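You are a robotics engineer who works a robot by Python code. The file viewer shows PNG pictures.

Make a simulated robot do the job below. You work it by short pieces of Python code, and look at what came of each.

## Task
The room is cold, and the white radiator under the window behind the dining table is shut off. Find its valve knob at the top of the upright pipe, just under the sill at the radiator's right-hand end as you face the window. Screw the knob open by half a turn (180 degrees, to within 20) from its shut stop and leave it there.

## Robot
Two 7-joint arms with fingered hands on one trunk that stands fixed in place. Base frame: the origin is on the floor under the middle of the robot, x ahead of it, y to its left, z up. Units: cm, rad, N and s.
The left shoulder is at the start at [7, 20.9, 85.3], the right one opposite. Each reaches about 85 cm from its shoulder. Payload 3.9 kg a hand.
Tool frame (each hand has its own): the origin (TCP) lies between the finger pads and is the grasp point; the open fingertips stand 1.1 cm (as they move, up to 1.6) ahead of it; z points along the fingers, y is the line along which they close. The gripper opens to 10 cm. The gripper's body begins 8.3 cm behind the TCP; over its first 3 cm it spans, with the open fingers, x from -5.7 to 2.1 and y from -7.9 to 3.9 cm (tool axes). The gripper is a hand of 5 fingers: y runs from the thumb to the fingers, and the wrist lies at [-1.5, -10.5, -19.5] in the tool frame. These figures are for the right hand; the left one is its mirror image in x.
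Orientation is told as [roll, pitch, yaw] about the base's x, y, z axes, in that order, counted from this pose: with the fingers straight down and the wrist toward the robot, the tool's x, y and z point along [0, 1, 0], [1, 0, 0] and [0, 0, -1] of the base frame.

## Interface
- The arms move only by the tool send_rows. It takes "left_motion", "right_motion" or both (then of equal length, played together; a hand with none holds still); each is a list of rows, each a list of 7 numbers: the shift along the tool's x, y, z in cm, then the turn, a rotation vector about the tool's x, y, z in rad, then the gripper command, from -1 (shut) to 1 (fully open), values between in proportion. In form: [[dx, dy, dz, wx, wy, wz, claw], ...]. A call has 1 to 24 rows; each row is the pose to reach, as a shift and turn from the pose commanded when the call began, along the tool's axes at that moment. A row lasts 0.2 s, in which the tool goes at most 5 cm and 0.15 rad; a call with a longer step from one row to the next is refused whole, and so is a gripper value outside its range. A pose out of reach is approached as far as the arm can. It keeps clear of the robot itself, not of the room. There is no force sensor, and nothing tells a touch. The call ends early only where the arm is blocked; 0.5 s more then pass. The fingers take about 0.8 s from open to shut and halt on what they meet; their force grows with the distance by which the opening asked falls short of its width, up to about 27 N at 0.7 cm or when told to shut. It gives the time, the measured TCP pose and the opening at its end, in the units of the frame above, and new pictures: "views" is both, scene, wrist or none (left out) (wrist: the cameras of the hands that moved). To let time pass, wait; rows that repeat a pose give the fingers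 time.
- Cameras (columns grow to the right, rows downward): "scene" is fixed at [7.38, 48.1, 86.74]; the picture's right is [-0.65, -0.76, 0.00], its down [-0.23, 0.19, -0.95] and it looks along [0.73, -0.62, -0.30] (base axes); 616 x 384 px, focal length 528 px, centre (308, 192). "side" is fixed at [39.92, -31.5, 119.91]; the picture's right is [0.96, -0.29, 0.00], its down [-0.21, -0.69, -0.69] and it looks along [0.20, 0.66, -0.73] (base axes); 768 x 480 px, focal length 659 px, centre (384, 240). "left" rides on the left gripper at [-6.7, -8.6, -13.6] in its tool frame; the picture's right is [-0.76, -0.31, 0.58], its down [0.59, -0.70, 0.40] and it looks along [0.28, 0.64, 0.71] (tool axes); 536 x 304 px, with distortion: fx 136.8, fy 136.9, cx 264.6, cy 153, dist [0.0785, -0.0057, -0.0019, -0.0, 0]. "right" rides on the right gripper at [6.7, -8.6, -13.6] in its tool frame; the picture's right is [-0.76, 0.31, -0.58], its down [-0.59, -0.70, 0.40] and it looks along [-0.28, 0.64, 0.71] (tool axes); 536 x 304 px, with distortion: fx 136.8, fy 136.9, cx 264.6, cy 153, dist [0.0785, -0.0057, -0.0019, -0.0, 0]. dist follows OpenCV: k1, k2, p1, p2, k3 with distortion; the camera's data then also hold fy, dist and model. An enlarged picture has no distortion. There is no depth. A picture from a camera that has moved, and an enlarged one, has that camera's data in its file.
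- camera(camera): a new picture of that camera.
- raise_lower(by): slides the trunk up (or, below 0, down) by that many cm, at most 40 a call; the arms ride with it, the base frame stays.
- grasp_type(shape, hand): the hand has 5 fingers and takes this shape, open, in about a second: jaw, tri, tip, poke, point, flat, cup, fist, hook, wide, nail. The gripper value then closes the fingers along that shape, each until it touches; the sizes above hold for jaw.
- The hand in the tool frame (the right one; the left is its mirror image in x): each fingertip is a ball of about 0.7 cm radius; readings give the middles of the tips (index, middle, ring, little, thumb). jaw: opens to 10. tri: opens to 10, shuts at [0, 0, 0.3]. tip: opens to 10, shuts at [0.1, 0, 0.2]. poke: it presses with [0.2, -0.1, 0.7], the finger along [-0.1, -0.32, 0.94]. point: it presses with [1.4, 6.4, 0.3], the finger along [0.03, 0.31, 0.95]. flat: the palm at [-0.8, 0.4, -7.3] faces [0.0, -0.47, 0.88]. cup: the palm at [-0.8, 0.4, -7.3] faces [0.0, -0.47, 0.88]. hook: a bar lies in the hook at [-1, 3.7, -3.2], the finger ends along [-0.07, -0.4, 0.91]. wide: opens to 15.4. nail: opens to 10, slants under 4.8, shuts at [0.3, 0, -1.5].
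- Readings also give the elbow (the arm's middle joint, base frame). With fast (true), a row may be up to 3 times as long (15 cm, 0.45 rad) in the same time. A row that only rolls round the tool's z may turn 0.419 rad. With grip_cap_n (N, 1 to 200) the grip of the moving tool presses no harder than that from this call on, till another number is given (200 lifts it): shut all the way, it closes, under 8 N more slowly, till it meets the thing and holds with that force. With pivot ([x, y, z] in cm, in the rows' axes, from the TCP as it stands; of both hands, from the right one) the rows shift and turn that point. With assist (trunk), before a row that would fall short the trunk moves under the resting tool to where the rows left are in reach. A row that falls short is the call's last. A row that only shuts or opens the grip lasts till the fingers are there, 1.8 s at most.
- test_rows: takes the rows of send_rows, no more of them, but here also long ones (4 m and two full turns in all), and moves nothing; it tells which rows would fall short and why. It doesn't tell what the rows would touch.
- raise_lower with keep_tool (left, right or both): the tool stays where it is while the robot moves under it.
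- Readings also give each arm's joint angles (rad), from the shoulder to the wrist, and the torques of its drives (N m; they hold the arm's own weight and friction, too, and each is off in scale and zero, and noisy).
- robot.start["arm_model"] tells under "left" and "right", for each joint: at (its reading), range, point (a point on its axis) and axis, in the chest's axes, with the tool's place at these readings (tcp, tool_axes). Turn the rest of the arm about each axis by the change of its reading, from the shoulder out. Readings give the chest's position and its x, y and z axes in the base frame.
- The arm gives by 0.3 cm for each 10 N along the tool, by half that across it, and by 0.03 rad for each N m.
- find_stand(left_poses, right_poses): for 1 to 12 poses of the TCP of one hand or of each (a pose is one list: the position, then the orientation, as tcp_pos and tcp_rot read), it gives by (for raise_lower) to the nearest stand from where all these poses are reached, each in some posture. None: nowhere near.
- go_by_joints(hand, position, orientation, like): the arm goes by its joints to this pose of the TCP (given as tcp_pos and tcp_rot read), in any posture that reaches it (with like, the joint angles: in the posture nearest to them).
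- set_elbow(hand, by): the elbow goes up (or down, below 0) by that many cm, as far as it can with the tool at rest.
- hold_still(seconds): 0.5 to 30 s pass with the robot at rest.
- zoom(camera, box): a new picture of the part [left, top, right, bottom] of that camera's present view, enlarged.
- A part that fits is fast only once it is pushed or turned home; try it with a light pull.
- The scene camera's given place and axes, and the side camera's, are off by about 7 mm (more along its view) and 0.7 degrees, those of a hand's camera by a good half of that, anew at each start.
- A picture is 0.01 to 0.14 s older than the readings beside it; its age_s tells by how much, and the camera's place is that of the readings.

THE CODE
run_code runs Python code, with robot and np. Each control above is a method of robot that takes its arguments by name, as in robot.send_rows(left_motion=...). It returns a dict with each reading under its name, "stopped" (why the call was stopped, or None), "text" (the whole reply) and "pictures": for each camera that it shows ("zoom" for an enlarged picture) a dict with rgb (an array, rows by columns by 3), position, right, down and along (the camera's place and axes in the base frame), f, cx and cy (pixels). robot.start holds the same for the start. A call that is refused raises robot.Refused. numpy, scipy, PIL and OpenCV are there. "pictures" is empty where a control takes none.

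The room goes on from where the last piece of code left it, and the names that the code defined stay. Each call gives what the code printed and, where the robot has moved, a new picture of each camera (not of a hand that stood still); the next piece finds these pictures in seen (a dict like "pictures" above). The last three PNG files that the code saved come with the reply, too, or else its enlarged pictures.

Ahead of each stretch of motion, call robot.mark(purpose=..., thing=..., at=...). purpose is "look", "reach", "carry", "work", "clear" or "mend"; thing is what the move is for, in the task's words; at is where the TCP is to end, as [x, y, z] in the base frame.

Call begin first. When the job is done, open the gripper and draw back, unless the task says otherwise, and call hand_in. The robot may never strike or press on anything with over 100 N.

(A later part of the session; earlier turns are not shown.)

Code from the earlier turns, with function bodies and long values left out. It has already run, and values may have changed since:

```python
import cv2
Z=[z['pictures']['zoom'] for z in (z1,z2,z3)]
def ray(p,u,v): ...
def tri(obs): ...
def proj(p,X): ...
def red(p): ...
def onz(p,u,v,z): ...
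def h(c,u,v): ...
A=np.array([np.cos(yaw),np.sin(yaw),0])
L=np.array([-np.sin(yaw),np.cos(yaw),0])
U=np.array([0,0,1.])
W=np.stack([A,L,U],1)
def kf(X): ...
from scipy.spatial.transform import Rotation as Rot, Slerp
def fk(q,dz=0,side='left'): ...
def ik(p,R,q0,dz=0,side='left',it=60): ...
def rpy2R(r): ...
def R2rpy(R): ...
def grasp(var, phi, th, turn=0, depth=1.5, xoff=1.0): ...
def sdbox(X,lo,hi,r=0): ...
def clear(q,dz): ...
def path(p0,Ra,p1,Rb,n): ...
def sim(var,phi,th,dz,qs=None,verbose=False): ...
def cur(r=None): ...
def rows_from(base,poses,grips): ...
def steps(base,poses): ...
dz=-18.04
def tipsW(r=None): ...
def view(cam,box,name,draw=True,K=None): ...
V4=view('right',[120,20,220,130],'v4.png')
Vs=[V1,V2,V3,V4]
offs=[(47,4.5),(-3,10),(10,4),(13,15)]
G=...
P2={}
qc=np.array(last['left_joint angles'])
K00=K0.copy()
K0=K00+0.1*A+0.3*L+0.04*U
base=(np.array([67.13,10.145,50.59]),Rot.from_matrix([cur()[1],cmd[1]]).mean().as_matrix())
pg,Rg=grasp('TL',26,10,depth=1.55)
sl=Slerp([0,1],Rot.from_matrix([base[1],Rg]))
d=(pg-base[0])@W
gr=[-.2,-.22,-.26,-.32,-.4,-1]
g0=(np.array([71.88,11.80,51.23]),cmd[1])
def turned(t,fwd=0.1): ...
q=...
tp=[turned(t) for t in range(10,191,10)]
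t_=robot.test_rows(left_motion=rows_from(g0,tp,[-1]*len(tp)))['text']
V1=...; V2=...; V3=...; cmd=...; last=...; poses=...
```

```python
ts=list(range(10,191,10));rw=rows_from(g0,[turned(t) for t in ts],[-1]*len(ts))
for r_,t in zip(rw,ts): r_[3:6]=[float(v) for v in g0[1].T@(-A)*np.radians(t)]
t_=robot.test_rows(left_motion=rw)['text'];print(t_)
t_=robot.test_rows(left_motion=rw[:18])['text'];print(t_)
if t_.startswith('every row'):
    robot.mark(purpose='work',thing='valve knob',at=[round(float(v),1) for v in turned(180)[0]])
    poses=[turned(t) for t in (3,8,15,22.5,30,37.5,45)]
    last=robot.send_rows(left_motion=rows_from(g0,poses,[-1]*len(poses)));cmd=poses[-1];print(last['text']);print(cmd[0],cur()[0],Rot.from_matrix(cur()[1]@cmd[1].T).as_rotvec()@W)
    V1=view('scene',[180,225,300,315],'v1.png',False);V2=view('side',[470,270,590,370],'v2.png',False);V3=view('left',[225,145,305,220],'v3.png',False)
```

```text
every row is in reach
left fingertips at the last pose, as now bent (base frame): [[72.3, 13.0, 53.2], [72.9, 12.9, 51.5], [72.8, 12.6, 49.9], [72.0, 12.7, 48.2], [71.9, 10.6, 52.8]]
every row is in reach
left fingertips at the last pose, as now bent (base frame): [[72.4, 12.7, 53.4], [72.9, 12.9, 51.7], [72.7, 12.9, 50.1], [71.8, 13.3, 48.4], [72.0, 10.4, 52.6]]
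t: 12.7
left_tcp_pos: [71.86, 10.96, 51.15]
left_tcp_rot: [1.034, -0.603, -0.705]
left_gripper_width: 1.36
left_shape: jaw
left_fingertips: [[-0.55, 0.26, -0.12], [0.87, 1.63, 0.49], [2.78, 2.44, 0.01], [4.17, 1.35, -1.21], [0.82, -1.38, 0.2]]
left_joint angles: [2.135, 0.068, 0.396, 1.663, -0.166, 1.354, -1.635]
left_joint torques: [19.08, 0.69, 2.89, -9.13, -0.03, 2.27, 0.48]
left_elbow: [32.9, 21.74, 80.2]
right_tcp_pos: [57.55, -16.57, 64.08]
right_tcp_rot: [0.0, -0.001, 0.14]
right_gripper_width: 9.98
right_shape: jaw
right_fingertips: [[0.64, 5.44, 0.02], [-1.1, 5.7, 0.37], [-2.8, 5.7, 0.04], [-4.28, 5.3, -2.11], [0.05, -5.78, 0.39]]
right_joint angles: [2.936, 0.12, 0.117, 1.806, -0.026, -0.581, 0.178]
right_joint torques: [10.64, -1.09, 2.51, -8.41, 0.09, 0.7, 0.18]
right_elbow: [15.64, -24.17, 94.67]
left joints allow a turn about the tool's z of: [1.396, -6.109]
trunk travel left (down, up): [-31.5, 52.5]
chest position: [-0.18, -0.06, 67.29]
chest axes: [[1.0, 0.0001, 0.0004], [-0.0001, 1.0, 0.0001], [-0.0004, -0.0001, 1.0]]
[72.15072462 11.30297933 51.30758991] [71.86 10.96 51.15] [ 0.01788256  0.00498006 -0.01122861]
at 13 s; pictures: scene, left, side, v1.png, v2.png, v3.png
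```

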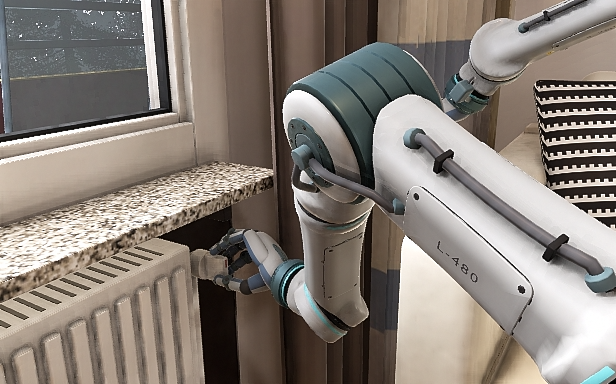

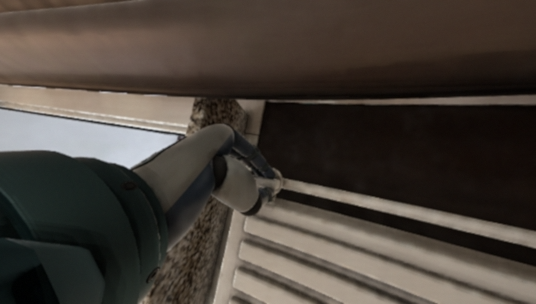

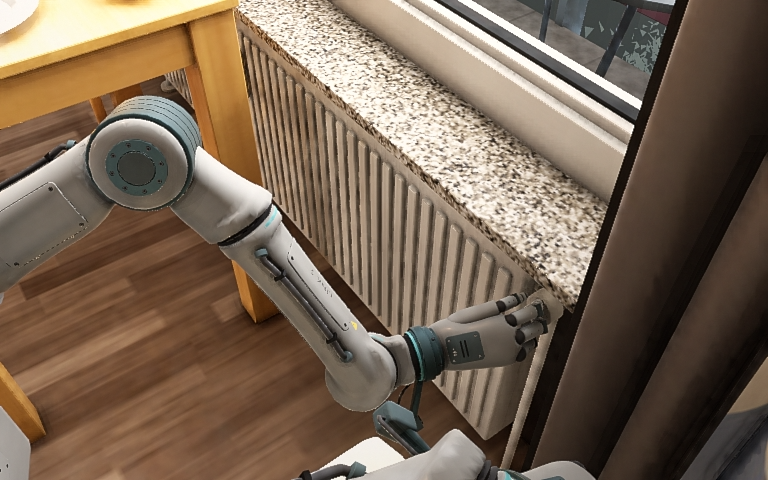

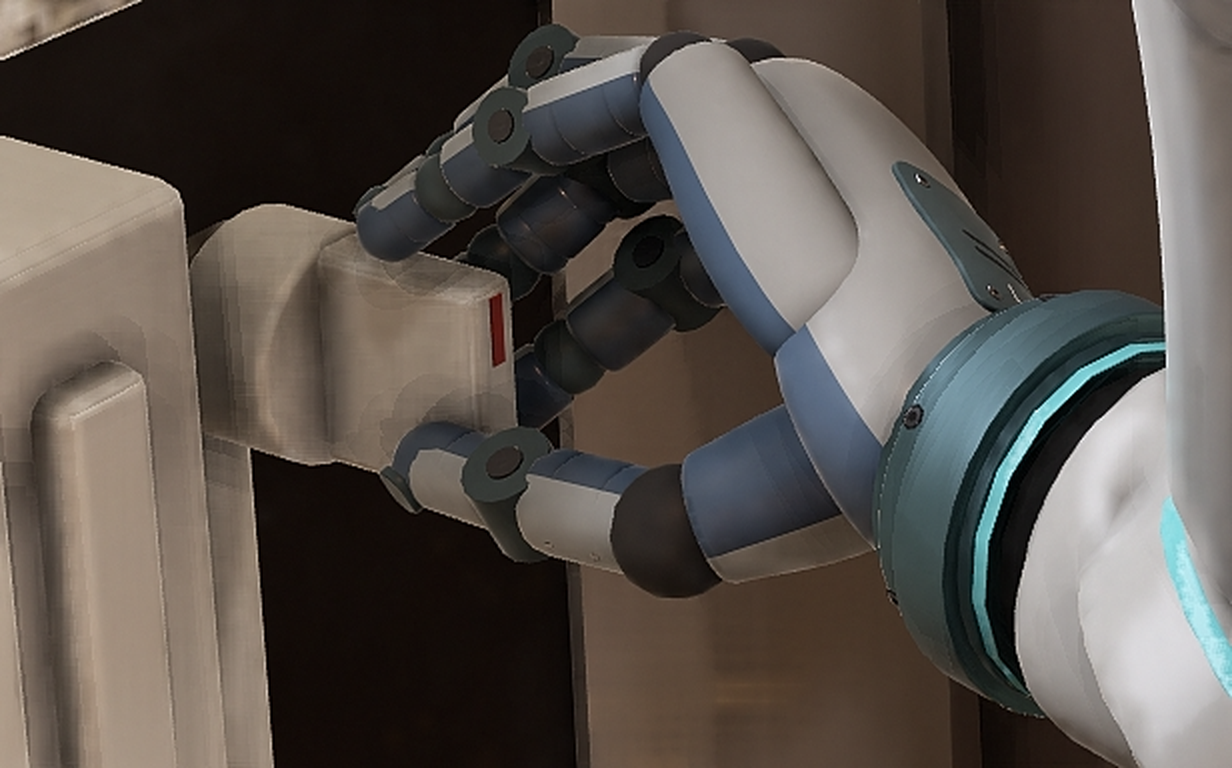

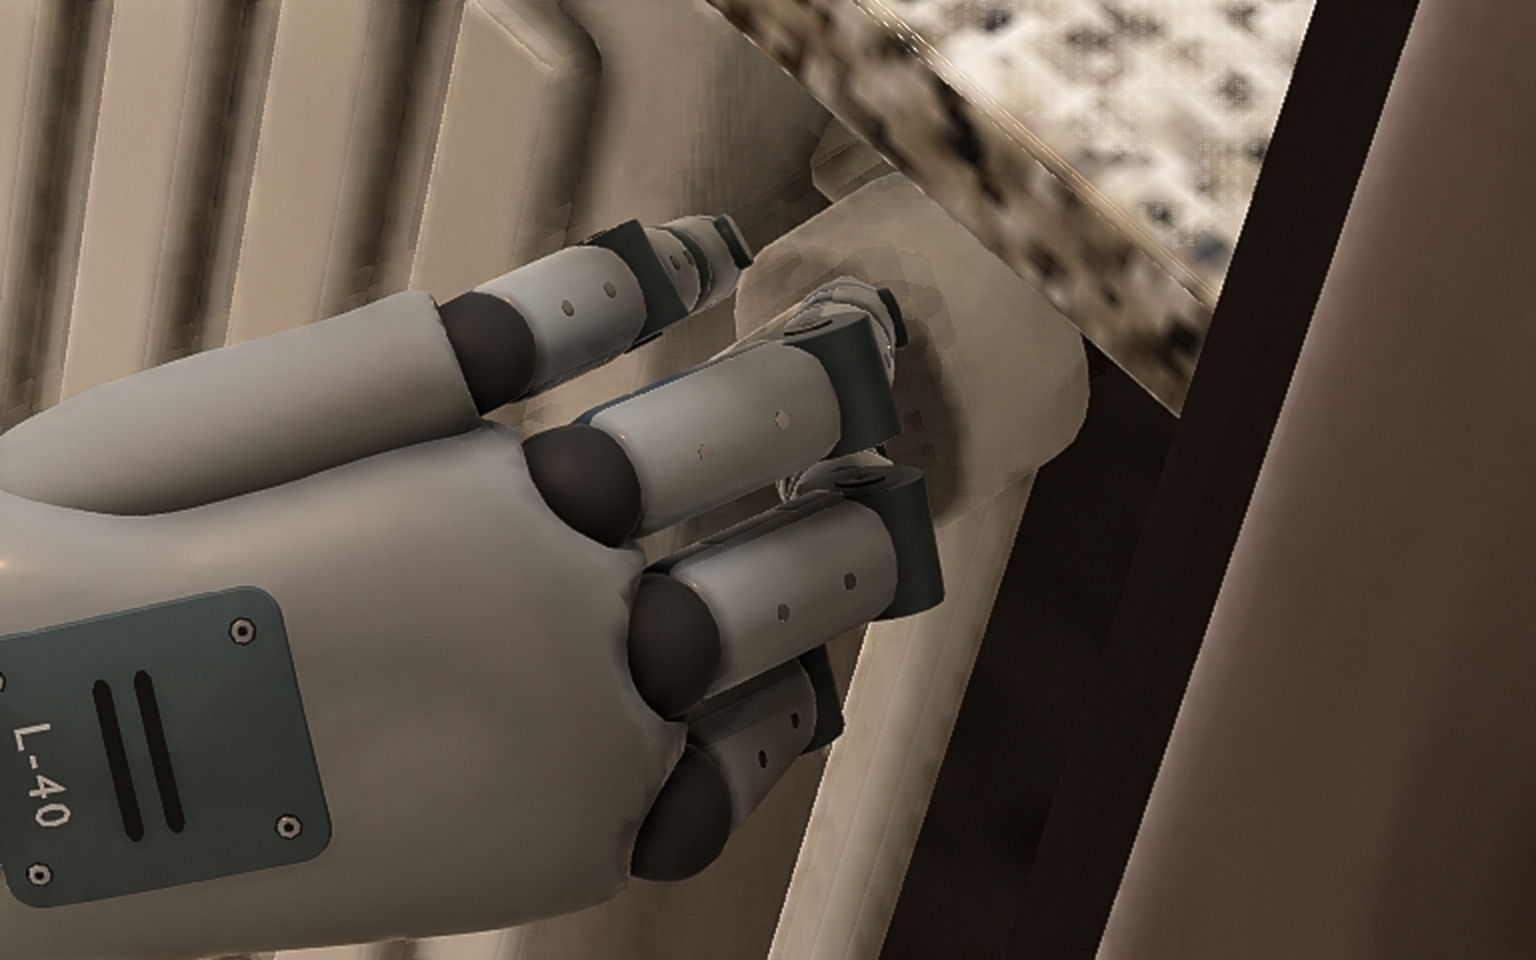

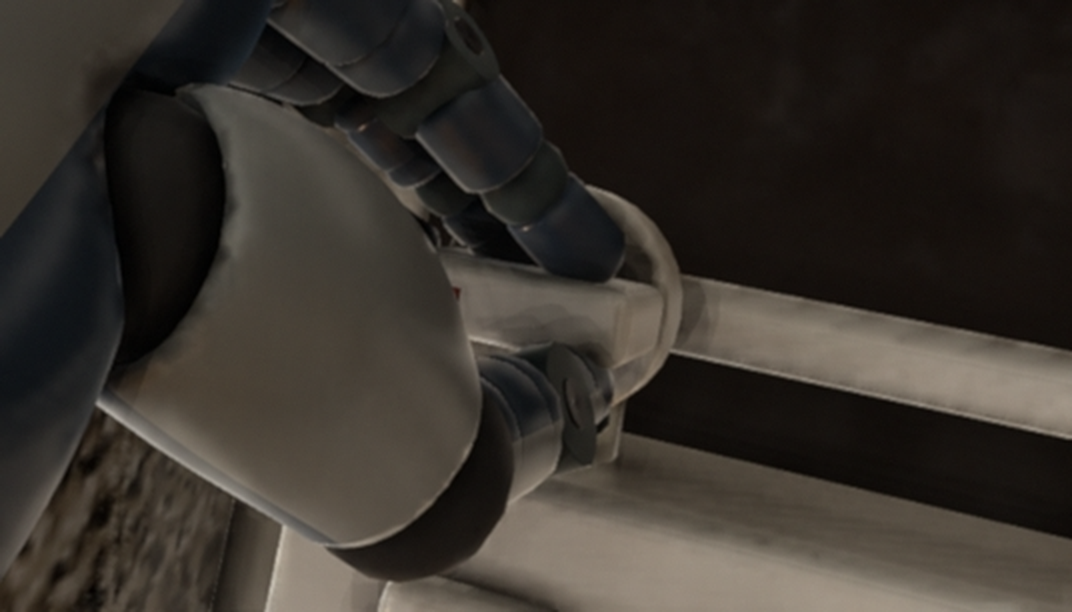

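```python
zs=robot.zoom(camera='scene',box=[160,220,260,310])['pictures']['zoom']
def redfit(p):
    a=p['rgb'].astype(float);w=np.clip((a[...,0]-1.25*a[...,1]-15)/50,0,1)
    c,s=red(p);m=np.zeros_like(w);m[s[1]-4:s[1]+s[3]+4,s[0]-4:s[0]+s[2]+4]=1;w*=m
    v,u=np.indices(w.shape);return (w*u).sum()/w.sum(),(w*v).sum()/w.sum(),w.sum()
print(redfit(Z[0]),redfit(zs))
print('px per deg',proj(zs,K0+1.25*(U*np.cos(.01745)+L*np.sin(.01745)))-proj(zs,K0+1.25*U))
data=[('free',[2.951,0.075,-0.148,2.068,-0.038,-0.265,0.127],[10.34,-2.59,-0.83,-7.21,0.29,0.84,0.12]),
('free',[2.951,0.073,-0.148,2.066,-0.03,-0.267,0.119],[10.22,-3.1,-0.6,-6.73,0.26,1.06,0.09]),
('free',[2.325,-0.25,0.271,1.813,0.197,1.159,-2.105],[15.24,1.0,-1.25,-4.93,0.0,1.23,0.16]),
('grip',[2.213,-0.141,0.298,1.604,0.262,1.075,-2.279],[17.26,0.39,1.39,-5.94,-0.23,0.97,0.24]),
('turn',last['left_joint angles'],last['left_joint torques'])]
def Greg(q):
    x,R,pts,axs=fk(np.array(q));g=np.array([0,0,9.81])
    cols=[]
    def col(X,n): return np.array([axs[i]@np.cross((X-pts[i])/100,g) if i<n else 0 for i in range(7)])
    return np.stack([col(pts[3],3),col(pts[5],4),col(x+R@np.array([1.5,-3.5,-11]),7)],1)
Gm=np.vstack([Greg(d[1]) for d in data[:3]]);tm=np.concatenate([d[2] for d in data[:3]]);wt=np.tile([1,1,1,1,5,5,5],3)
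m=np.linalg.lstsq(Gm*wt[:,None],tm*wt,rcond=None)[0];print(m)
sig=np.array([1,1,1,.8,.15,.15,.1])
for nm,q,t in data:
    res=np.array(t)-Greg(q)@m;x,R,pts,axs=fk(np.array(q),dz)
    c=K0+1.5*A if nm!='free' else x
    JT=np.hstack([np.cross(axs,(c-pts)/100)@W,axs@W])
    pri=np.array([15,15,15,.6,.3,.3]);H=(JT/sig[:,None]).T@(JT/sig[:,None])+np.diag(1/pri**2)
    w=np.linalg.solve(H,(JT/sig[:,None]).T@(res/sig));print(nm,res.round(2),w.round(2),np.sqrt(np.diag(np.linalg.inv(H))).round(2))
print(((tipsW()-K0)@W).round(2))
V4=view('right',[130,20,210,100],'v4.png',False)
```

```text
Traceback (most recent call last):
  File "code17", line 6, in <module>
    print(redfit(Z[0]),redfit(zs))
                       ~~~~~~^^^^
  File "code17", line 4, in redfit
    c,s=red(p);m=np.zeros_like(w);m[s[1]-4:s[1]+s[3]+4,s[0]-4:s[0]+s[2]+4]=1;w*=m
        ~~~^^^
  File "code2", line 27, in red
    i=1+np.argmax(s[1:,4]);return c[i],s[i]
        ~~~~~~~~~^^^^^^^^^
ValueError: attempt to get argmax of an empty sequence
at 13 s; pictures: 042_zoom.png
```

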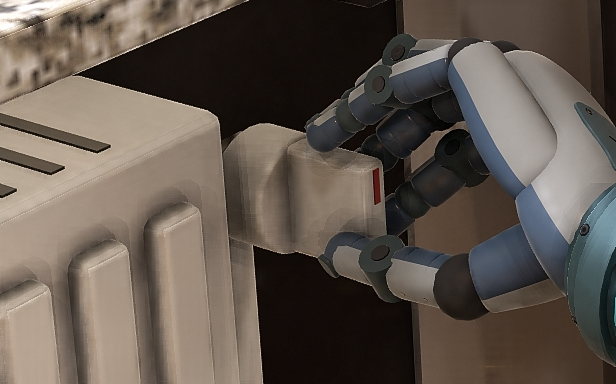

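```python
def red(p):
    a=p['rgb'].astype(int);m=(a[...,0]>45)&(a[...,0]>2.2*a[...,1])&(a[...,0]>2.2*a[...,2])
    n,l,s,c=cv2.connectedComponentsWithStats(m.astype(np.uint8))
    i=1+np.argmax(s[1:,4]);return c[i],s[i]
print(red(Z[0]),red(zs))
print('px per deg',proj(zs,K0+1.25*(U*np.cos(.01745)+L*np.sin(.01745)))-proj(zs,K0+1.25*U))
data=[('free',[2.951,0.075,-0.148,2.068,-0.038,-0.265,0.127],[10.34,-2.59,-0.83,-7.21,0.29,0.84,0.12]),
('free',[2.951,0.073,-0.148,2.066,-0.03,-0.267,0.119],[10.22,-3.1,-0.6,-6.73,0.26,1.06,0.09]),
('free',[2.325,-0.25,0.271,1.813,0.197,1.159,-2.105],[15.24,1.0,-1.25,-4.93,0.0,1.23,0.16]),
('grip',[2.213,-0.141,0.298,1.604,0.262,1.075,-2.279],[17.26,0.39,1.39,-5.94,-0.23,0.97,0.24]),
('turn',last['left_joint angles'],last['left_joint torques'])]
def Greg(q):
    x,R,pts,axs=fk(np.array(q));g=np.array([0,0,9.81])
    def col(X,n): return np.array([axs[i]@np.cross((X-pts[i])/100,g) if i<n else 0 for i in range(7)])
    return np.stack([col(pts[3],3),col(pts[5],4),col(x+R@np.array([1.5,-3.5,-11]),7)],1)
Gm=np.vstack([Greg(d[1]) for d in data[:3]]);tm=np.concatenate([d[2] for d in data[:3]]);wt=np.tile([1,1,1,1,5,5,5],3)
mm=np.linalg.lstsq(Gm*wt[:,None],tm*wt,rcond=None)[0];print(mm)
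sig=np.array([1,1,1,.8,.15,.15,.1])
def wrench(q,t,c=None):
    res=np.array(t)-Greg(q)@mm;x,R,pts,axs=fk(np.array(q),dz)
    if c is None:c=K0+1.5*A
    JT=np.hstack([np.cross(axs,(c-pts)/100)@W,axs@W])
    pri=np.array([15,15,15,.6,.3,.3]);H=(JT/sig[:,None]).T@(JT/sig[:,None])+np.diag(1/pri**2)
    w=np.linalg.solve(H,(JT/sig[:,None]).T@(res/sig));return res.round(2),w.round(2),np.sqrt(np.diag(np.linalg.inv(H))).round(2)
for nm,q,t in data: print(nm,*wrench(q,t,fk(np.array(q),dz)[0] if nm=='free' else None))
print(((tipsW()-K0)@W).round(2))
V4=view('right',[130,20,210,100],'v4.png',False)
```

```text
(array([376.11330049, 185.66502463]), array([373, 168,   7,  37, 203], dtype=int32)) (array([376.37704918, 185.21857923]), array([373, 168,   7,  36, 183], dtype=int32))
px per deg [[-0.40643233  0.2309199 ]]
[2.37566297 0.53703134 1.55080081]
free [ 0.   -0.61 -1.22 -0.47  0.31 -0.08  0.12] [-0.92  1.41  1.25 -0.26  0.1   0.06] [2.15 2.   2.22 0.35 0.28 0.23]
free [-0.13 -1.14 -0.98  0.02  0.27  0.14  0.09] [ 0.35  0.46 -0.17 -0.19 -0.01  0.05] [2.15 1.99 2.22 0.35 0.28 0.23]
free [ 0.45 -2.39 -1.09  0.35  0.33  0.    0.09] [-1.44  0.9  -0.08 -0.04  0.05  0.09] [3.08 1.42 1.72 0.12 0.27 0.27]
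grip [ 0.88 -2.06  0.45 -0.02  0.31 -0.11  0.17] [-2.54 -0.5   0.46 -0.1   0.21  0.17] [3.02 1.4  1.55 0.12 0.26 0.27]
turn [ 2.55 -0.53 -0.16 -3.92  0.63  1.29  0.43] [ 4.21  1.11  3.13 -0.56  0.07  0.4 ] [2.86 1.52 1.46 0.11 0.27 0.27]
[[ 0.7  -1.19 -0.98]
 [ 2.09 -1.06  0.54]
 [ 2.36 -0.43  2.56]
 [ 1.07  1.05  3.44]
 [ 0.54  0.96 -1.08]]
at 13 s; pictures: v4.png
```

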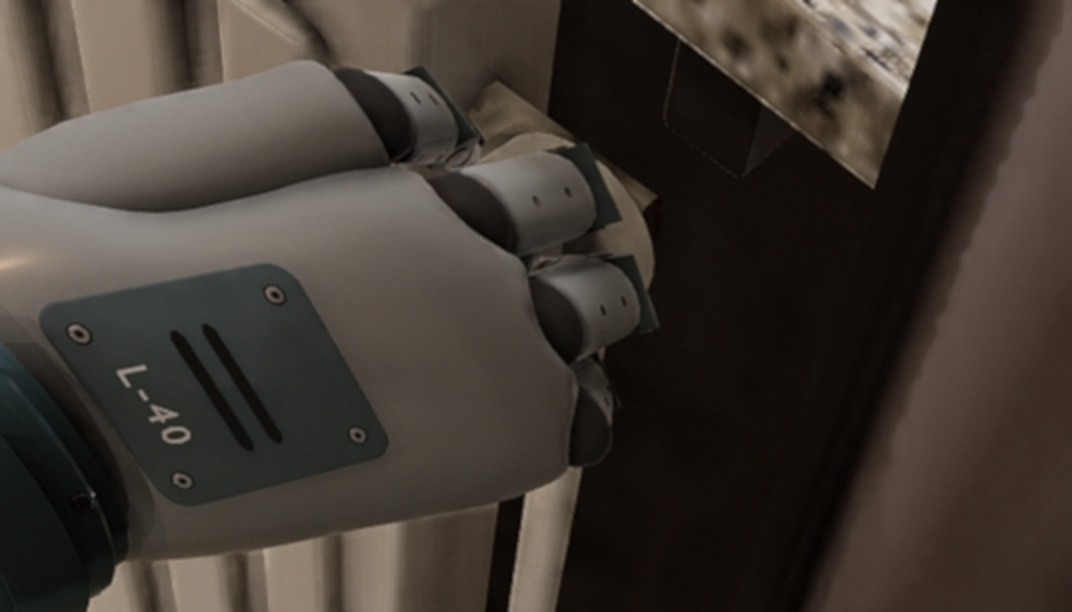

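```python
q=np.array(last['left_joint angles']);ok=True
def turned(t,fwd=0.1):
    Rt=Rot.from_rotvec(-A*np.radians(t)).as_matrix()
    return K0+Rt@(g0[0]-K0)+A*fwd,Rt@g0[1]
ts=(40,32,24,16,8,0,-8,-15,-20,-23)
for t in ts:
    q,e=ik(*turned(t),q,dz);c=clear(q,dz);ok&=min(c.values())>1.2
    print(t,q.round(2),round(e,3),{k:round(v,1) for k,v in c.items()})
poses=[turned(t) for t in ts];rw=rows_from(cmd,poses,[-1]*len(poses))
t_=robot.test_rows(left_motion=rw)['text'];print(t_,ok)
if ok and t_.startswith('every row'):
    robot.mark(purpose='mend',thing='valve knob',at=[round(float(v),1) for v in poses[-1][0]])
    last=robot.send_rows(left_motion=rw);cmd=poses[-1];print(last['text']);print(cmd[0],cur()[0],Rot.from_matrix(cur()[1]@cmd[1].T).as_rotvec()@W)
    print(wrench(last['left_joint angles'],last['left_joint torques']));print(((tipsW()-K0)@W).round(2))
    V1=view('scene',[180,225,300,315],'v1.png',False);V2=view('side',[470,270,590,370],'v2.png',False);V3=view('left',[225,145,305,220],'v3.png',False)
```

```text
40 [ 2.15  0.05  0.39  1.65 -0.12  1.33 -1.7 ] 0.0 {'sofa': 5.4, 'curt': 5.8, 'sill': 3.9, 'rad': 5.6, 'table': 14.2}
32 [ 2.16  0.02  0.37  1.65 -0.05  1.27 -1.8 ] 0.0 {'sofa': 5.0, 'curt': 5.3, 'sill': 4.0, 'rad': 5.8, 'table': 14.2}
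24 [ 2.18 -0.02  0.35  1.64  0.02  1.22 -1.92] 0.0 {'sofa': 4.6, 'curt': 4.8, 'sill': 4.3, 'rad': 6.1, 'table': 14.2}
16 [ 2.2  -0.06  0.33  1.63  0.1   1.17 -2.03] 0.0 {'sofa': 4.1, 'curt': 4.4, 'sill': 4.5, 'rad': 6.3, 'table': 14.2}
8 [ 2.21 -0.1   0.31  1.62  0.19  1.12 -2.15] 0.0 {'sofa': 3.6, 'curt': 4.0, 'sill': 4.9, 'rad': 6.5, 'table': 14.2}
0 [ 2.22 -0.15  0.29  1.6   0.27  1.07 -2.27] 0.0 {'sofa': 3.1, 'curt': 3.7, 'sill': 5.2, 'rad': 6.7, 'table': 14.2}
-8 [ 2.22 -0.2   0.27  1.58  0.36  1.03 -2.4 ] 0.0 {'sofa': 2.6, 'curt': 3.4, 'sill': 5.6, 'rad': 6.9, 'table': 14.2}
-15 [ 2.22 -0.24  0.25  1.57  0.44  1.   -2.52] 0.0 {'sofa': 2.1, 'curt': 3.3, 'sill': 6.0, 'rad': 7.0, 'table': 14.2}
-20 [ 2.22 -0.27  0.23  1.55  0.5   0.97 -2.61] 0.0 {'sofa': 1.8, 'curt': 3.2, 'sill': 6.3, 'rad': 7.0, 'table': 14.2}
-23 [ 2.22 -0.29  0.22  1.54  0.54  0.96 -2.66] 0.0 {'sofa': 1.6, 'curt': 3.2, 'sill': 6.5, 'rad': 7.1, 'table': 14.2}
every row is in reach
left fingertips at the last pose, as now bent (base frame): [[71.9, 11.9, 50.7], [73.6, 11.1, 51.5], [74.4, 9.6, 52.8], [73.1, 9.0, 54.6], [71.4, 12.8, 52.6]] True
t: 15.1
left_tcp_pos: [71.74, 11.43, 51.51]
left_tcp_rot: [1.589, 0.435, -0.774]
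left_gripper_width: 1.23
left_shape: jaw
left_fingertips: [[-0.61, 0.93, 0.21], [1.12, 0.96, 0.26], [2.74, 1.27, -0.1], [4.17, 1.35, -1.21], [-0.57, -1.23, 0.21]]
left_joint angles: [2.227, -0.276, 0.232, 1.55, 0.524, 0.955, -2.658]
left_joint torques: [15.56, 3.42, -7.39, -5.36, 1.03, 2.08, 0.2]
left_elbow: [30.75, 12.58, 81.8]
right_tcp_pos: [57.51, -16.61, 64.06]
right_tcp_rot: [0.0, -0.001, 0.14]
right_gripper_width: 9.98
right_shape: jaw
right_fingertips: [[0.64, 5.44, 0.02], [-1.1, 5.7, 0.37], [-2.8, 5.7, 0.04], [-4.28, 5.3, -2.11], [0.05, -5.78, 0.39]]
right_joint angles: [2.934, 0.12, 0.117, 1.808, -0.028, -0.578, 0.178]
right_joint torques: [10.68, -0.52, 2.69, -8.61, 0.1, 0.7, 0.17]
right_elbow: [15.73, -24.06, 94.7]
left joints allow a turn about the tool's z of: [0.175, -2.094]
trunk travel left (down, up): [-31.5, 52.5]
chest position: [0.07, -0.16, 67.39]
chest axes: [[1.0, -0.0001, 0.0009], [0.0001, 1.0, 0.0008], [-0.0009, -0.0008, 1.0]]
[71.89180754 12.08131277 51.35877518] [71.74 11.43 51.51] [-0.00504073  0.00990513 -0.01529137]
(array([-0.69,  0.24, -6.94,  0.71,  1.53,  1.  ,  0.13]), array([ 3.21,  8.34, -1.57,  0.  , -0.02,  0.13]), array([3.02, 1.32, 1.54, 0.12, 0.26, 0.28]))
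[[ 1.3  -0.54 -1.37]
 [ 1.66 -1.21  0.18]
 [ 1.75 -2.24  1.52]
 [ 1.05 -3.35  2.76]
 [ 0.41  1.18 -0.43]]
at 15 s; pictures: scene, left, side, v1.png, v2.png, v3.png
```

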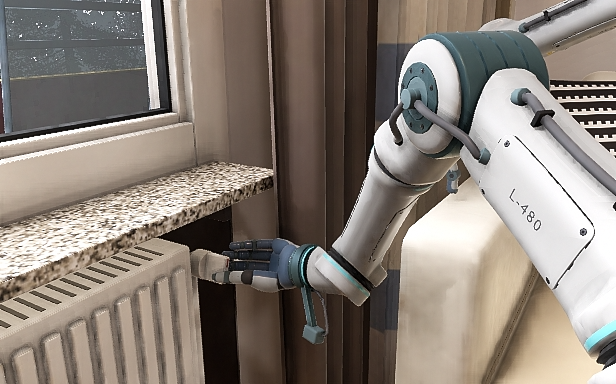

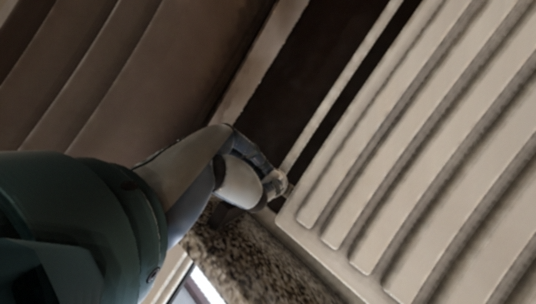

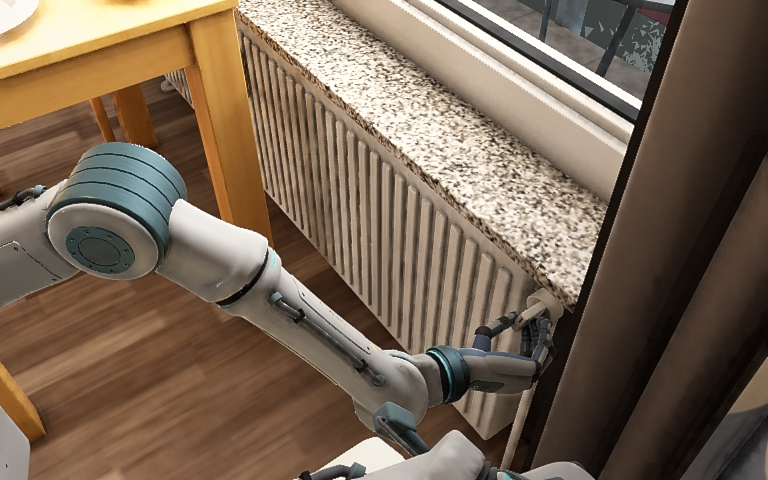

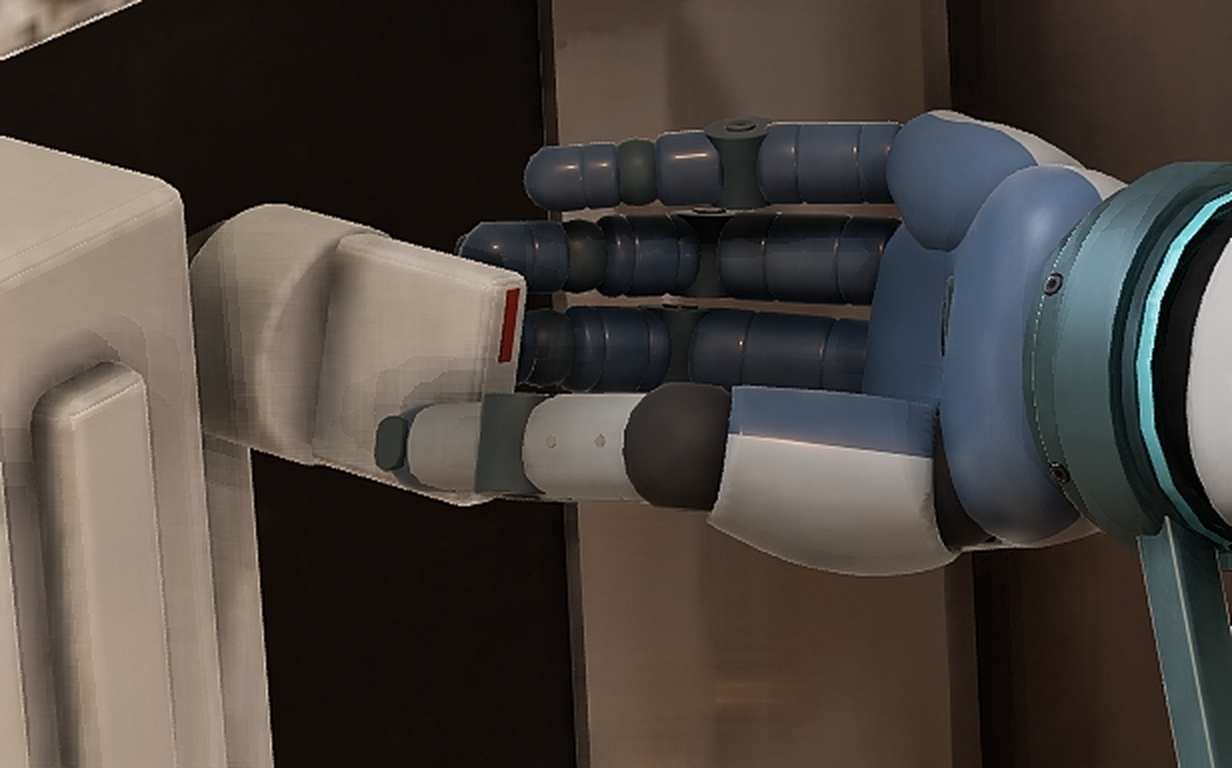

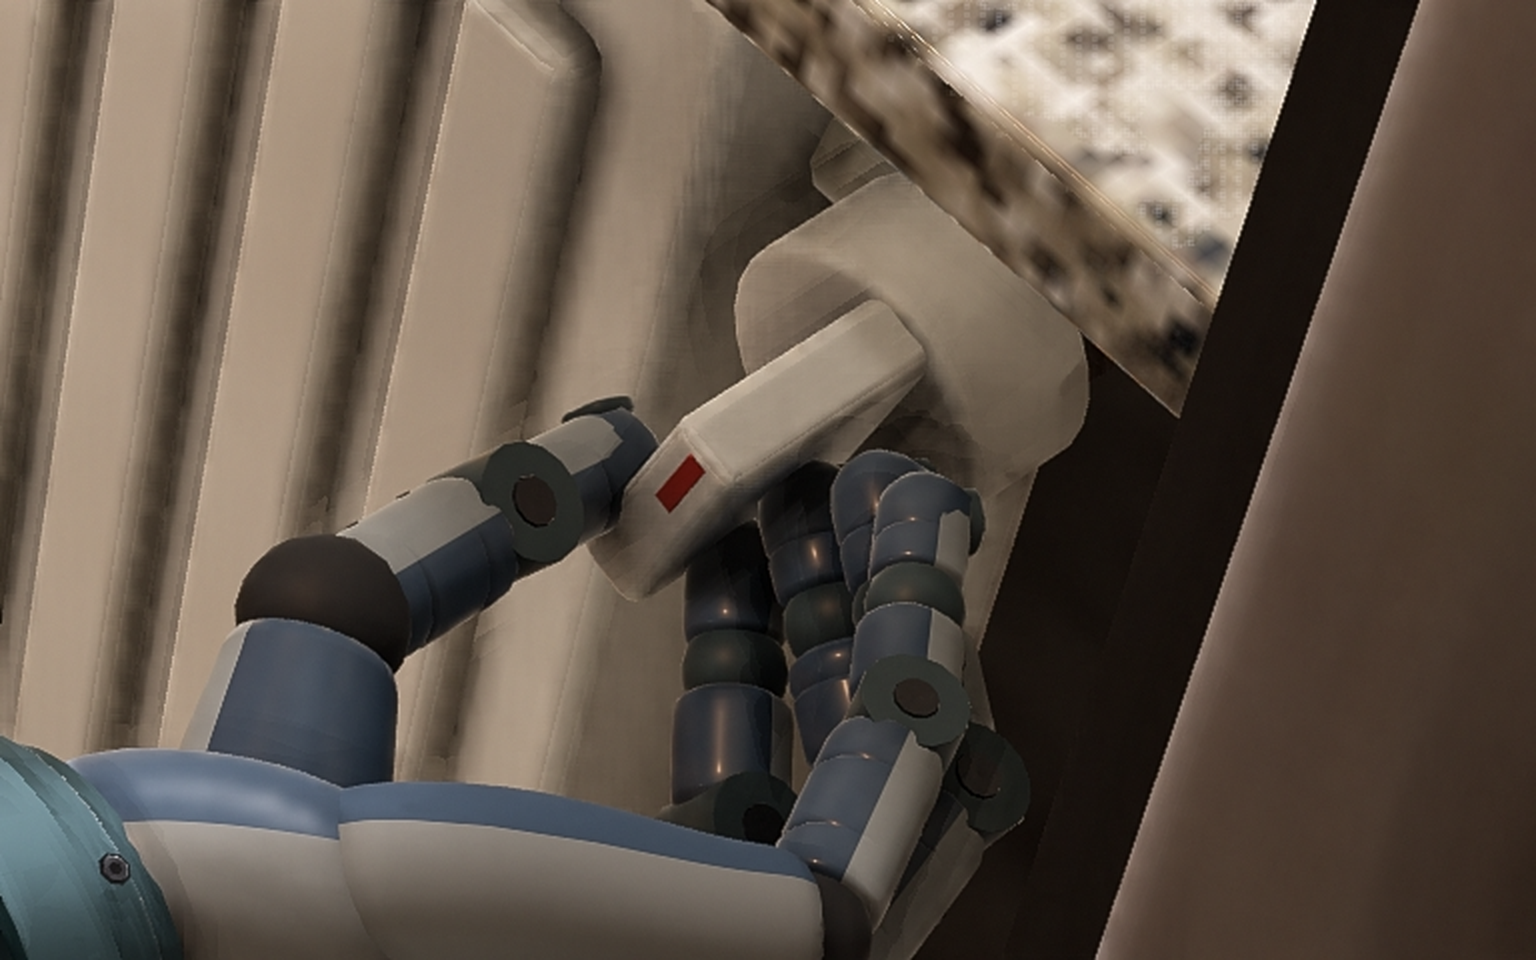

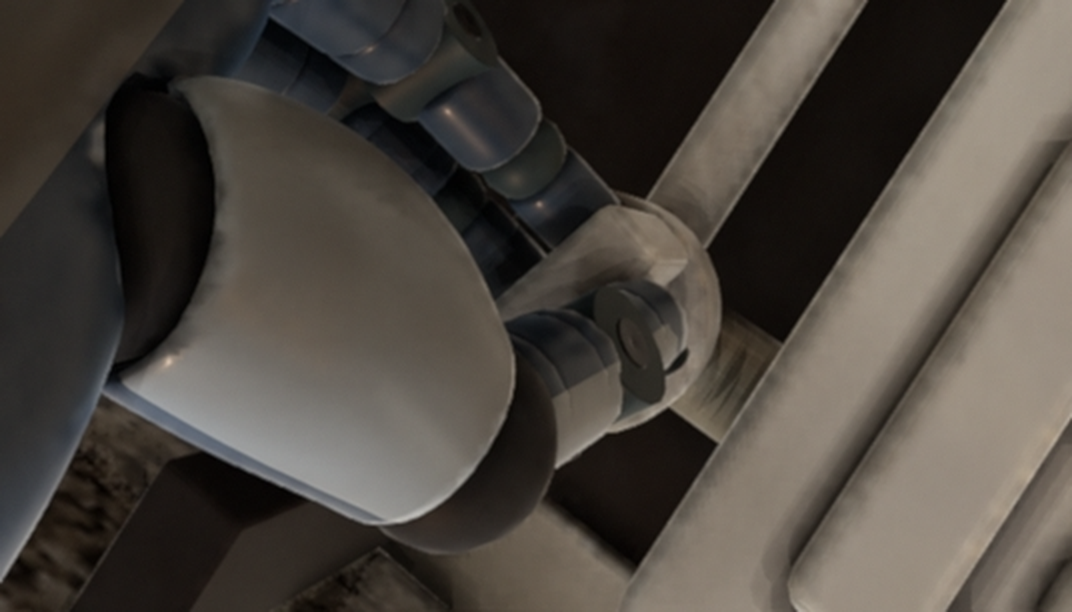

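```python
def knob_pt(cw,r_,a_=0,n_=0):
    c,s=np.cos(np.radians(cw)),np.sin(np.radians(cw))
    return K0+A*a_+r_*(c*U-s*L)+n_*(c*L+s*U)
def angle_now(cams=(('scene',0,[160,220,260,310]),('side',1,[490,270,590,360]),('right',2,[140,20,210,90]))):
    out={}
    for cam,i,box in cams:
        p=robot.zoom(camera=cam,box=box)['pictures']['zoom']
        try: c,s=red(p)
        except ValueError: out[cam]=None;continue
        o=red(Z[i])[0]-proj(Z[i],knob_pt(0,1.19))[0]
        an=np.arange(-30,330,.5);e=[np.linalg.norm(proj(p,knob_pt(a_,1.19))[0]+o-c) for a_ in an]
        out[cam]=(float(an[np.argmin(e)]),round(float(min(e)),1),int(s[4]))
    return out
print(angle_now())
def pose(t,depth,psi=0,dl=0,xoff=0.9):
    p,R=grasp('TL',26,10,t,depth,xoff);C=K0+A*depth
    Rz=Rot.from_rotvec(-U*np.radians(psi)).as_matrix()
    return C+Rz@(p-C)+L*dl,Rz@R
def blade_gap(p,R,wd,cw):
    tp=np.array([(-.62,wd/2+.7,.35),(1.03,wd/2+.7,.42),(2.7,wd/2+.7,.05),(4.25,wd/2+.8,-1.2),(0,-wd/2-.7,.3)])
    X=(p+tp@R.T-K0)@W;c,s=np.cos(np.radians(cw)),np.sin(np.radians(cw))
    Y=np.stack([X[:,0],c*X[:,1]+s*X[:,2],-s*X[:,1]+c*X[:,2]],1)
    return (sdbox(Y,[0,-.6,-2.05],[3.6,.6,2.05])-.7).round(1),X[:,0].max().round(1)
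plan=[(-22,1.3,0,0,2.4),(-21,1.1,1,0,3.4),(-20,0.2,4,0,3.8),(-17,-1.0,7,0,3.8),(-11,-2.1,9,.1,3.8)]
tt=np.r_[np.linspace(-2,148,16),156,161,162]
plan+=[(t,-2.7,9,.3 if t<140 else .1,3.8) for t in tt]
q=np.array(last['left_joint angles']);poses=[]
for t,dp,psi,dl,wd in plan:
    ps=pose(t,dp,psi,dl);poses.append(ps);q,e=ik(*ps,q,dz)
    print(round(t),q.round(2),round(e,3),{k:round(v,1) for k,v in clear(q,dz).items()},*blade_gap(*ps,wd,18))
print(len(poses),steps(cmd,poses),((poses[0][0]-cmd[0])@W).round(2))
for dp,psi in [(-1.5,7.5),(-.3,5),(.8,2),(1.6,0),(1.8,0)]:
    ps=pose(162,dp,psi);q,e=ik(*ps,q,dz);print(dp,q.round(2),round(e,3),{k:round(v,1) for k,v in clear(q,dz).items()},*blade_gap(*ps,3.4,18))
```

```text
{'scene': (17.0, 0.5, 198), 'side': (16.0, 0.3, 364), 'right': (18.5, 0.1, 156)}
-22 [ 2.22 -0.28  0.23  1.55  0.52  0.98 -2.65] 0.0 {'sofa': 1.4, 'curt': 3.0, 'sill': 6.7, 'rad': 7.3, 'table': 14.2} [0.2 0.3 0.6 1.6 0.5] 2.3
-21 [ 2.23 -0.27  0.23  1.57  0.48  0.98 -2.61] 0.0 {'sofa': 1.6, 'curt': 3.1, 'sill': 6.8, 'rad': 7.5, 'table': 14.2} [0.7 0.8 1.  2.  1. ] 2.3
-20 [ 2.26 -0.25  0.24  1.64  0.38  0.99 -2.53] 0.0 {'sofa': 2.1, 'curt': 3.5, 'sill': 7.3, 'rad': 8.1, 'table': 14.2} [1.  1.  1.2 2.1 1.3] 1.4
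-17 [ 2.29 -0.22  0.25  1.72  0.25  1.02 -2.42] 0.0 {'sofa': 2.9, 'curt': 4.0, 'sill': 8.0, 'rad': 9.1, 'table': 14.2} [1.1 1.1 1.2 2.2 2. ] 0.1
-11 [ 2.31 -0.17  0.27  1.79  0.13  1.07 -2.3 ] 0.0 {'sofa': 4.0, 'curt': 4.6, 'sill': 8.5, 'rad': 9.9, 'table': 14.2} [1.7 1.3 1.4 2.6 2.8] -1.1
-2 [ 2.31 -0.11  0.3   1.83  0.03  1.13 -2.18] 0.0 {'sofa': 4.8, 'curt': 5.2, 'sill': 8.6, 'rad': 10.2, 'table': 14.2} [2.1 1.6 1.4 2.8 3.3] -1.7
8 [ 2.29 -0.04  0.32  1.84 -0.07  1.19 -2.06] 0.0 {'sofa': 5.6, 'curt': 5.5, 'sill': 8.1, 'rad': 10.1, 'table': 14.2} [2.2 1.5 1.2 2.7 3.2] -1.7
18 [ 2.27  0.03  0.35  1.85 -0.16  1.25 -1.93] 0.0 {'sofa': 6.3, 'curt': 5.9, 'sill': 7.8, 'rad': 9.8, 'table': 14.2} [2.3 1.4 1.1 2.7 3.1] -1.7
28 [ 2.25  0.09  0.37  1.86 -0.26  1.31 -1.81] 0.0 {'sofa': 6.0, 'curt': 6.4, 'sill': 7.4, 'rad': 9.6, 'table': 14.2} [2.3 1.2 1.1 2.7 3. ] -1.6
38 [ 2.22  0.15  0.39  1.86 -0.34  1.37 -1.69] 0.0 {'sofa': 5.3, 'curt': 7.0, 'sill': 7.2, 'rad': 9.3, 'table': 14.2} [2.2 1.1 1.1 2.6 3. ] -1.6
48 [ 2.18  0.2   0.42  1.86 -0.42  1.43 -1.58] 0.0 {'sofa': 4.5, 'curt': 7.6, 'sill': 6.9, 'rad': 9.0, 'table': 14.2} [2.1 1.  1.  2.5 3.1] -1.5
58 [ 2.15  0.24  0.44  1.86 -0.5   1.5  -1.46] 0.0 {'sofa': 3.8, 'curt': 8.3, 'sill': 6.8, 'rad': 8.8, 'table': 14.2} [1.9 0.9 0.9 2.6 3.1] -1.4
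68 [ 2.11  0.28  0.47  1.85 -0.57  1.56 -1.35] 0.0 {'sofa': 3.3, 'curt': 9.0, 'sill': 6.7, 'rad': 8.6, 'table': 14.2} [1.7 0.8 1.  2.8 3.2] -1.3
78 [ 2.07  0.32  0.5   1.84 -0.63  1.63 -1.24] 0.0 {'sofa': 2.8, 'curt': 9.6, 'sill': 6.7, 'rad': 8.4, 'table': 14.2} [1.5 0.8 1.1 3.  3.2] -1.2
88 [ 2.02  0.34  0.53  1.83 -0.68  1.69 -1.13] 0.0 {'sofa': 2.4, 'curt': 10.3, 'sill': 6.7, 'rad': 8.3, 'table': 14.2} [1.4 0.7 1.3 3.3 3.3] -1.2
98 [ 1.98  0.37  0.56  1.81 -0.73  1.75 -1.01] 0.0 {'sofa': 2.2, 'curt': 10.9, 'sill': 6.9, 'rad': 8.2, 'table': 14.0} [1.4 0.7 1.6 3.5 3.4] -1.1
108 [ 1.93  0.39  0.6   1.79 -0.77  1.81 -0.9 ] 0.0 {'sofa': 2.0, 'curt': 11.4, 'sill': 7.1, 'rad': 8.1, 'table': 13.7} [1.3 0.8 1.7 3.6 3.5] -1.1
118 [ 1.89  0.4   0.64  1.77 -0.8   1.86 -0.79] 0.0 {'sofa': 2.0, 'curt': 11.8, 'sill': 7.4, 'rad': 8.0, 'table': 13.5} [1.2 0.9 1.8 3.6 3.6] -1.0
128 [ 1.84  0.41  0.68  1.75 -0.82  1.91 -0.68] 0.0 {'sofa': 2.2, 'curt': 12.1, 'sill': 7.7, 'rad': 8.0, 'table': 13.3} [1.2 1.  1.8 3.5 3.7] -1.0
138 [ 1.8   0.42  0.72  1.73 -0.84  1.95 -0.56] 0.0 {'sofa': 2.4, 'curt': 12.4, 'sill': 8.2, 'rad': 8.0, 'table': 13.2} [1.2 1.2 1.8 3.3 3.7] -1.0
148 [ 1.75  0.42  0.78  1.71 -0.84  1.99 -0.45] 0.0 {'sofa': 2.7, 'curt': 12.3, 'sill': 8.7, 'rad': 7.9, 'table': 13.3} [1.2 1.1 1.5 2.8 3.8] -1.0
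156 [ 1.71  0.43  0.82  1.69 -0.85  2.01 -0.35] 0.0 {'sofa': 3.0, 'curt': 12.2, 'sill': 9.1, 'rad': 7.9, 'table': 13.3} [1.4 1.1 1.4 2.6 3.8] -1.0
161 [ 1.69  0.43  0.84  1.68 -0.85  2.02 -0.29] 0.0 {'sofa': 3.3, 'curt': 12.1, 'sill': 9.4, 'rad': 7.9, 'table': 13.3} [1.5 1.1 1.3 2.5 3.8] -1.0
162 [ 1.69  0.43  0.85  1.68 -0.85  2.02 -0.28] 0.0 {'sofa': 3.4, 'curt': 12.0, 'sill': 9.4, 'rad': 7.9, 'table': 13.3} [1.5 1.1 1.2 2.4 3.8] -1.0
24 (np.float64(1.1930834779375061), 0.1745329251994334) [-0.21 -0.21 -0.24]
-1.5 [ 1.67  0.41  0.86  1.62 -0.82  2.   -0.28] 0.0 {'sofa': 3.7, 'curt': 11.3, 'sill': 8.8, 'rad': 6.9, 'table': 13.9} [0.7 0.6 0.8 1.9 2.5] 0.0
-0.3 [ 1.65  0.38  0.88  1.56 -0.79  2.   -0.29] 0.0 {'sofa': 3.5, 'curt': 10.4, 'sill': 8.3, 'rad': 5.9, 'table': 14.2} [0.7 0.6 0.8 1.8 1.5] 1.1
0.8 [ 1.63  0.35  0.9   1.49 -0.76  2.02 -0.31] 0.0 {'sofa': 3.0, 'curt': 9.3, 'sill': 7.8, 'rad': 5.0, 'table': 14.2} [0.8 0.7 0.9 1.9 0.9] 2.1
1.6 [ 1.62  0.32  0.91  1.44 -0.74  2.02 -0.33] 0.0 {'sofa': 2.7, 'curt': 8.2, 'sill': 7.5, 'rad': 4.4, 'table': 14.2} [0.8 0.8 0.9 1.9 0.9] 2.9
1.8 [ 1.62  0.32  0.92  1.43 -0.73  2.01 -0.32] 0.0 {'sofa': 2.9, 'curt': 8.1, 'sill': 7.5, 'rad': 4.2, 'table': 14.2} [0.8 0.8 0.9 1.9 0.9] 3.1
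at 15 s; pictures: 050_zoom.png, 051_zoom.png, 052_zoom.png
```

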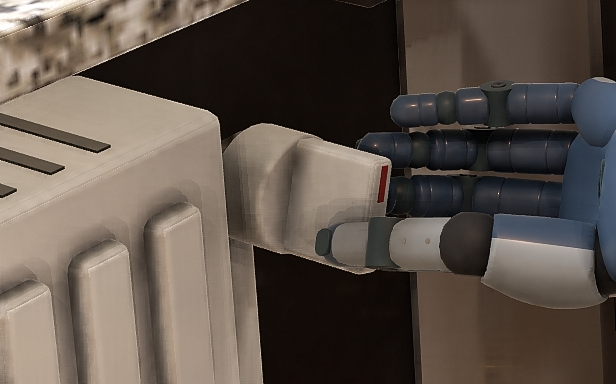

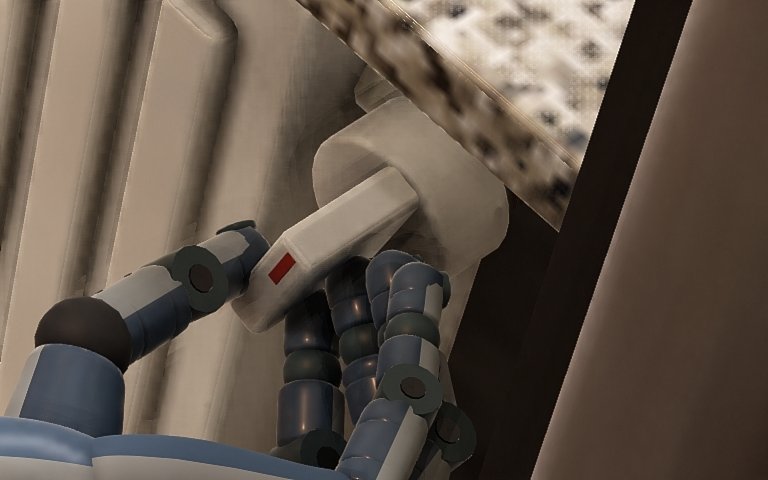

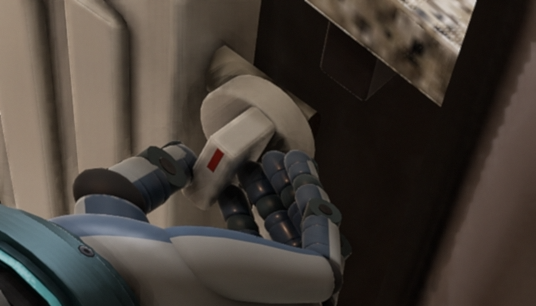

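```python
plan=[(-21,1.0,1.5,0,3.6),(-19,0.1,4.5,0,3.8),(-16,-1.2,7.5,0,3.8),(-10,-2.3,9.5,.1,3.8)]
tt=np.r_[np.linspace(-1,149,16),157,162,163]
plan+=[(t,-3.0,11.5 if t<145 else 10,.3 if t<140 else .1,3.8) for t in tt]
poses=[cmd]+[pose(t,dp,psi,dl) for t,dp,psi,dl,wd in plan];gr=[3.4/5-1]+[p_[4]/5-1 for p_ in plan]
q=np.array(last['left_joint angles']);cl=[];bg=[]
for ps,g in zip(poses,gr):
    q,e=ik(*ps,q,dz);cl.append(round(min(clear(q,dz).values()),1));bg.append(float(blade_gap(*ps,(g+1)*5,17)[0].min()))
print(cl,bg,steps(cmd,poses),len(poses))
def unwrap(rw):
    prev=np.zeros(3)
    for r_ in rw:
        v=np.array(r_[3:6]);n=np.linalg.norm(v)
        if n>2:
            alt=v*(1-2*np.pi/n)
            if np.linalg.norm(alt-prev)<np.linalg.norm(v-prev): v=alt
        r_[3:6]=[float(x) for x in v];prev=v
    return rw
rw=unwrap(rows_from(cmd,poses,gr))
t_=robot.test_rows(left_motion=rw)['text'];print(t_)
if t_.startswith('every row') and min(cl)>1.4:
    robot.mark(purpose='reach',thing='valve knob',at=[round(float(v),1) for v in pose(163,1.7)[0]])
    last=robot.send_rows(left_motion=rw,fast=True);cmd=poses[-1];print(last['text']);print(cmd[0],cur()[0],Rot.from_matrix(cur()[1]@cmd[1].T).as_rotvec()@W)
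    print(wrench(last['left_joint angles'],last['left_joint torques']));print(((tipsW()-K0)@W).round(2));print(angle_now())
    V1=view('scene',[180,225,320,315],'v1.png',True,[K0]);V2=view('side',[450,270,590,380],'v2.png',True,[K0]);V4=view('right',[0,20,230,200],'v4.png',True,[K0])
```

```text
[1.6, 1.7, 2.3, 3.1, 4.2, 5.6, 6.0, 6.4, 6.6, 5.8, 5.0, 4.3, 3.7, 3.2, 2.8, 2.6, 2.5, 2.5, 2.6, 2.9, 2.8, 3.2, 3.5, 3.5] [0.3, 0.8, 1.0, 1.1, 1.5, 1.8, 1.6, 1.5, 1.4, 1.4, 1.3, 1.2, 1.2, 1.1, 1.0, 1.0, 1.0, 1.1, 1.2, 1.3, 1.2, 1.3, 1.3, 1.3] (np.float64(1.294072346375328), 0.17648056670256465) 24
every row is in reach
left fingertips at the last pose, as now bent (base frame): [[68.1, 10.8, 53.7], [68.5, 11.3, 52.1], [68.4, 12.1, 50.6], [67.5, 13.0, 49.2], [67.5, 8.8, 52.9]]
t: 21.1
left_tcp_pos: [67.69, 10.03, 52.84]
left_tcp_rot: [-1.59, -0.341, 1.239]
left_gripper_width: 3.9
left_shape: jaw
left_fingertips: [[-0.58, 2.6, 0.4], [1.07, 2.61, 0.39], [2.68, 2.72, 0.0], [4.26, 2.82, -1.3], [0.03, -2.78, 0.24]]
left_joint angles: [1.688, 0.452, 0.864, 1.702, -0.859, 2.005, -0.269]
left_joint torques: [15.76, -1.05, 8.63, -1.13, -0.59, -0.04, 0.1]
left_elbow: [33.82, 31.3, 68.4]
right_tcp_pos: [57.56, -16.57, 64.04]
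right_tcp_rot: [0.0, -0.001, 0.14]
right_gripper_width: 9.98
right_shape: jaw
right_fingertips: [[0.64, 5.44, 0.02], [-1.1, 5.7, 0.37], [-2.8, 5.7, 0.04], [-4.28, 5.3, -2.11], [0.05, -5.78, 0.39]]
right_joint angles: [2.939, 0.12, 0.119, 1.801, -0.024, -0.59, 0.182]
right_joint torques: [10.57, -0.55, 3.02, -8.59, 0.13, 0.68, 0.19]
right_elbow: [15.95, -23.78, 94.42]
left joints allow a turn about the tool's z of: [3.665, -4.014]
trunk travel left (down, up): [-31.5, 52.5]
chest position: [-0.05, -0.08, 66.99]
chest axes: [[1.0, 0.0, 0.0], [0.0, 1.0, 0.0], [0.0, 0.0, 1.0]]
[67.72991486 10.21854203 52.78461315] [67.69 10.03 52.84] [ 0.00085031  0.0031238  -0.00127154]
(array([-0.13, -1.02,  1.94,  0.42,  0.7 ,  0.01,  0.17]), array([ 2.17, -1.95, -1.72, -0.28,  0.31,  0.25]), array([2.28, 1.39, 1.16, 0.12, 0.27, 0.28]))
[[-1.78  1.38  2.32]
 [-1.42  1.81  0.77]
 [-1.31  2.54 -0.72]
 [-1.94  3.82 -2.2 ]
 [-4.85 -2.39 -0.05]]
{'scene': None, 'side': (23.5, 0.2, 353), 'right': (26.0, 0.4, 144)}
at 21 s; pictures: scene, left, side, v1.png, v2.png, v4.png
```

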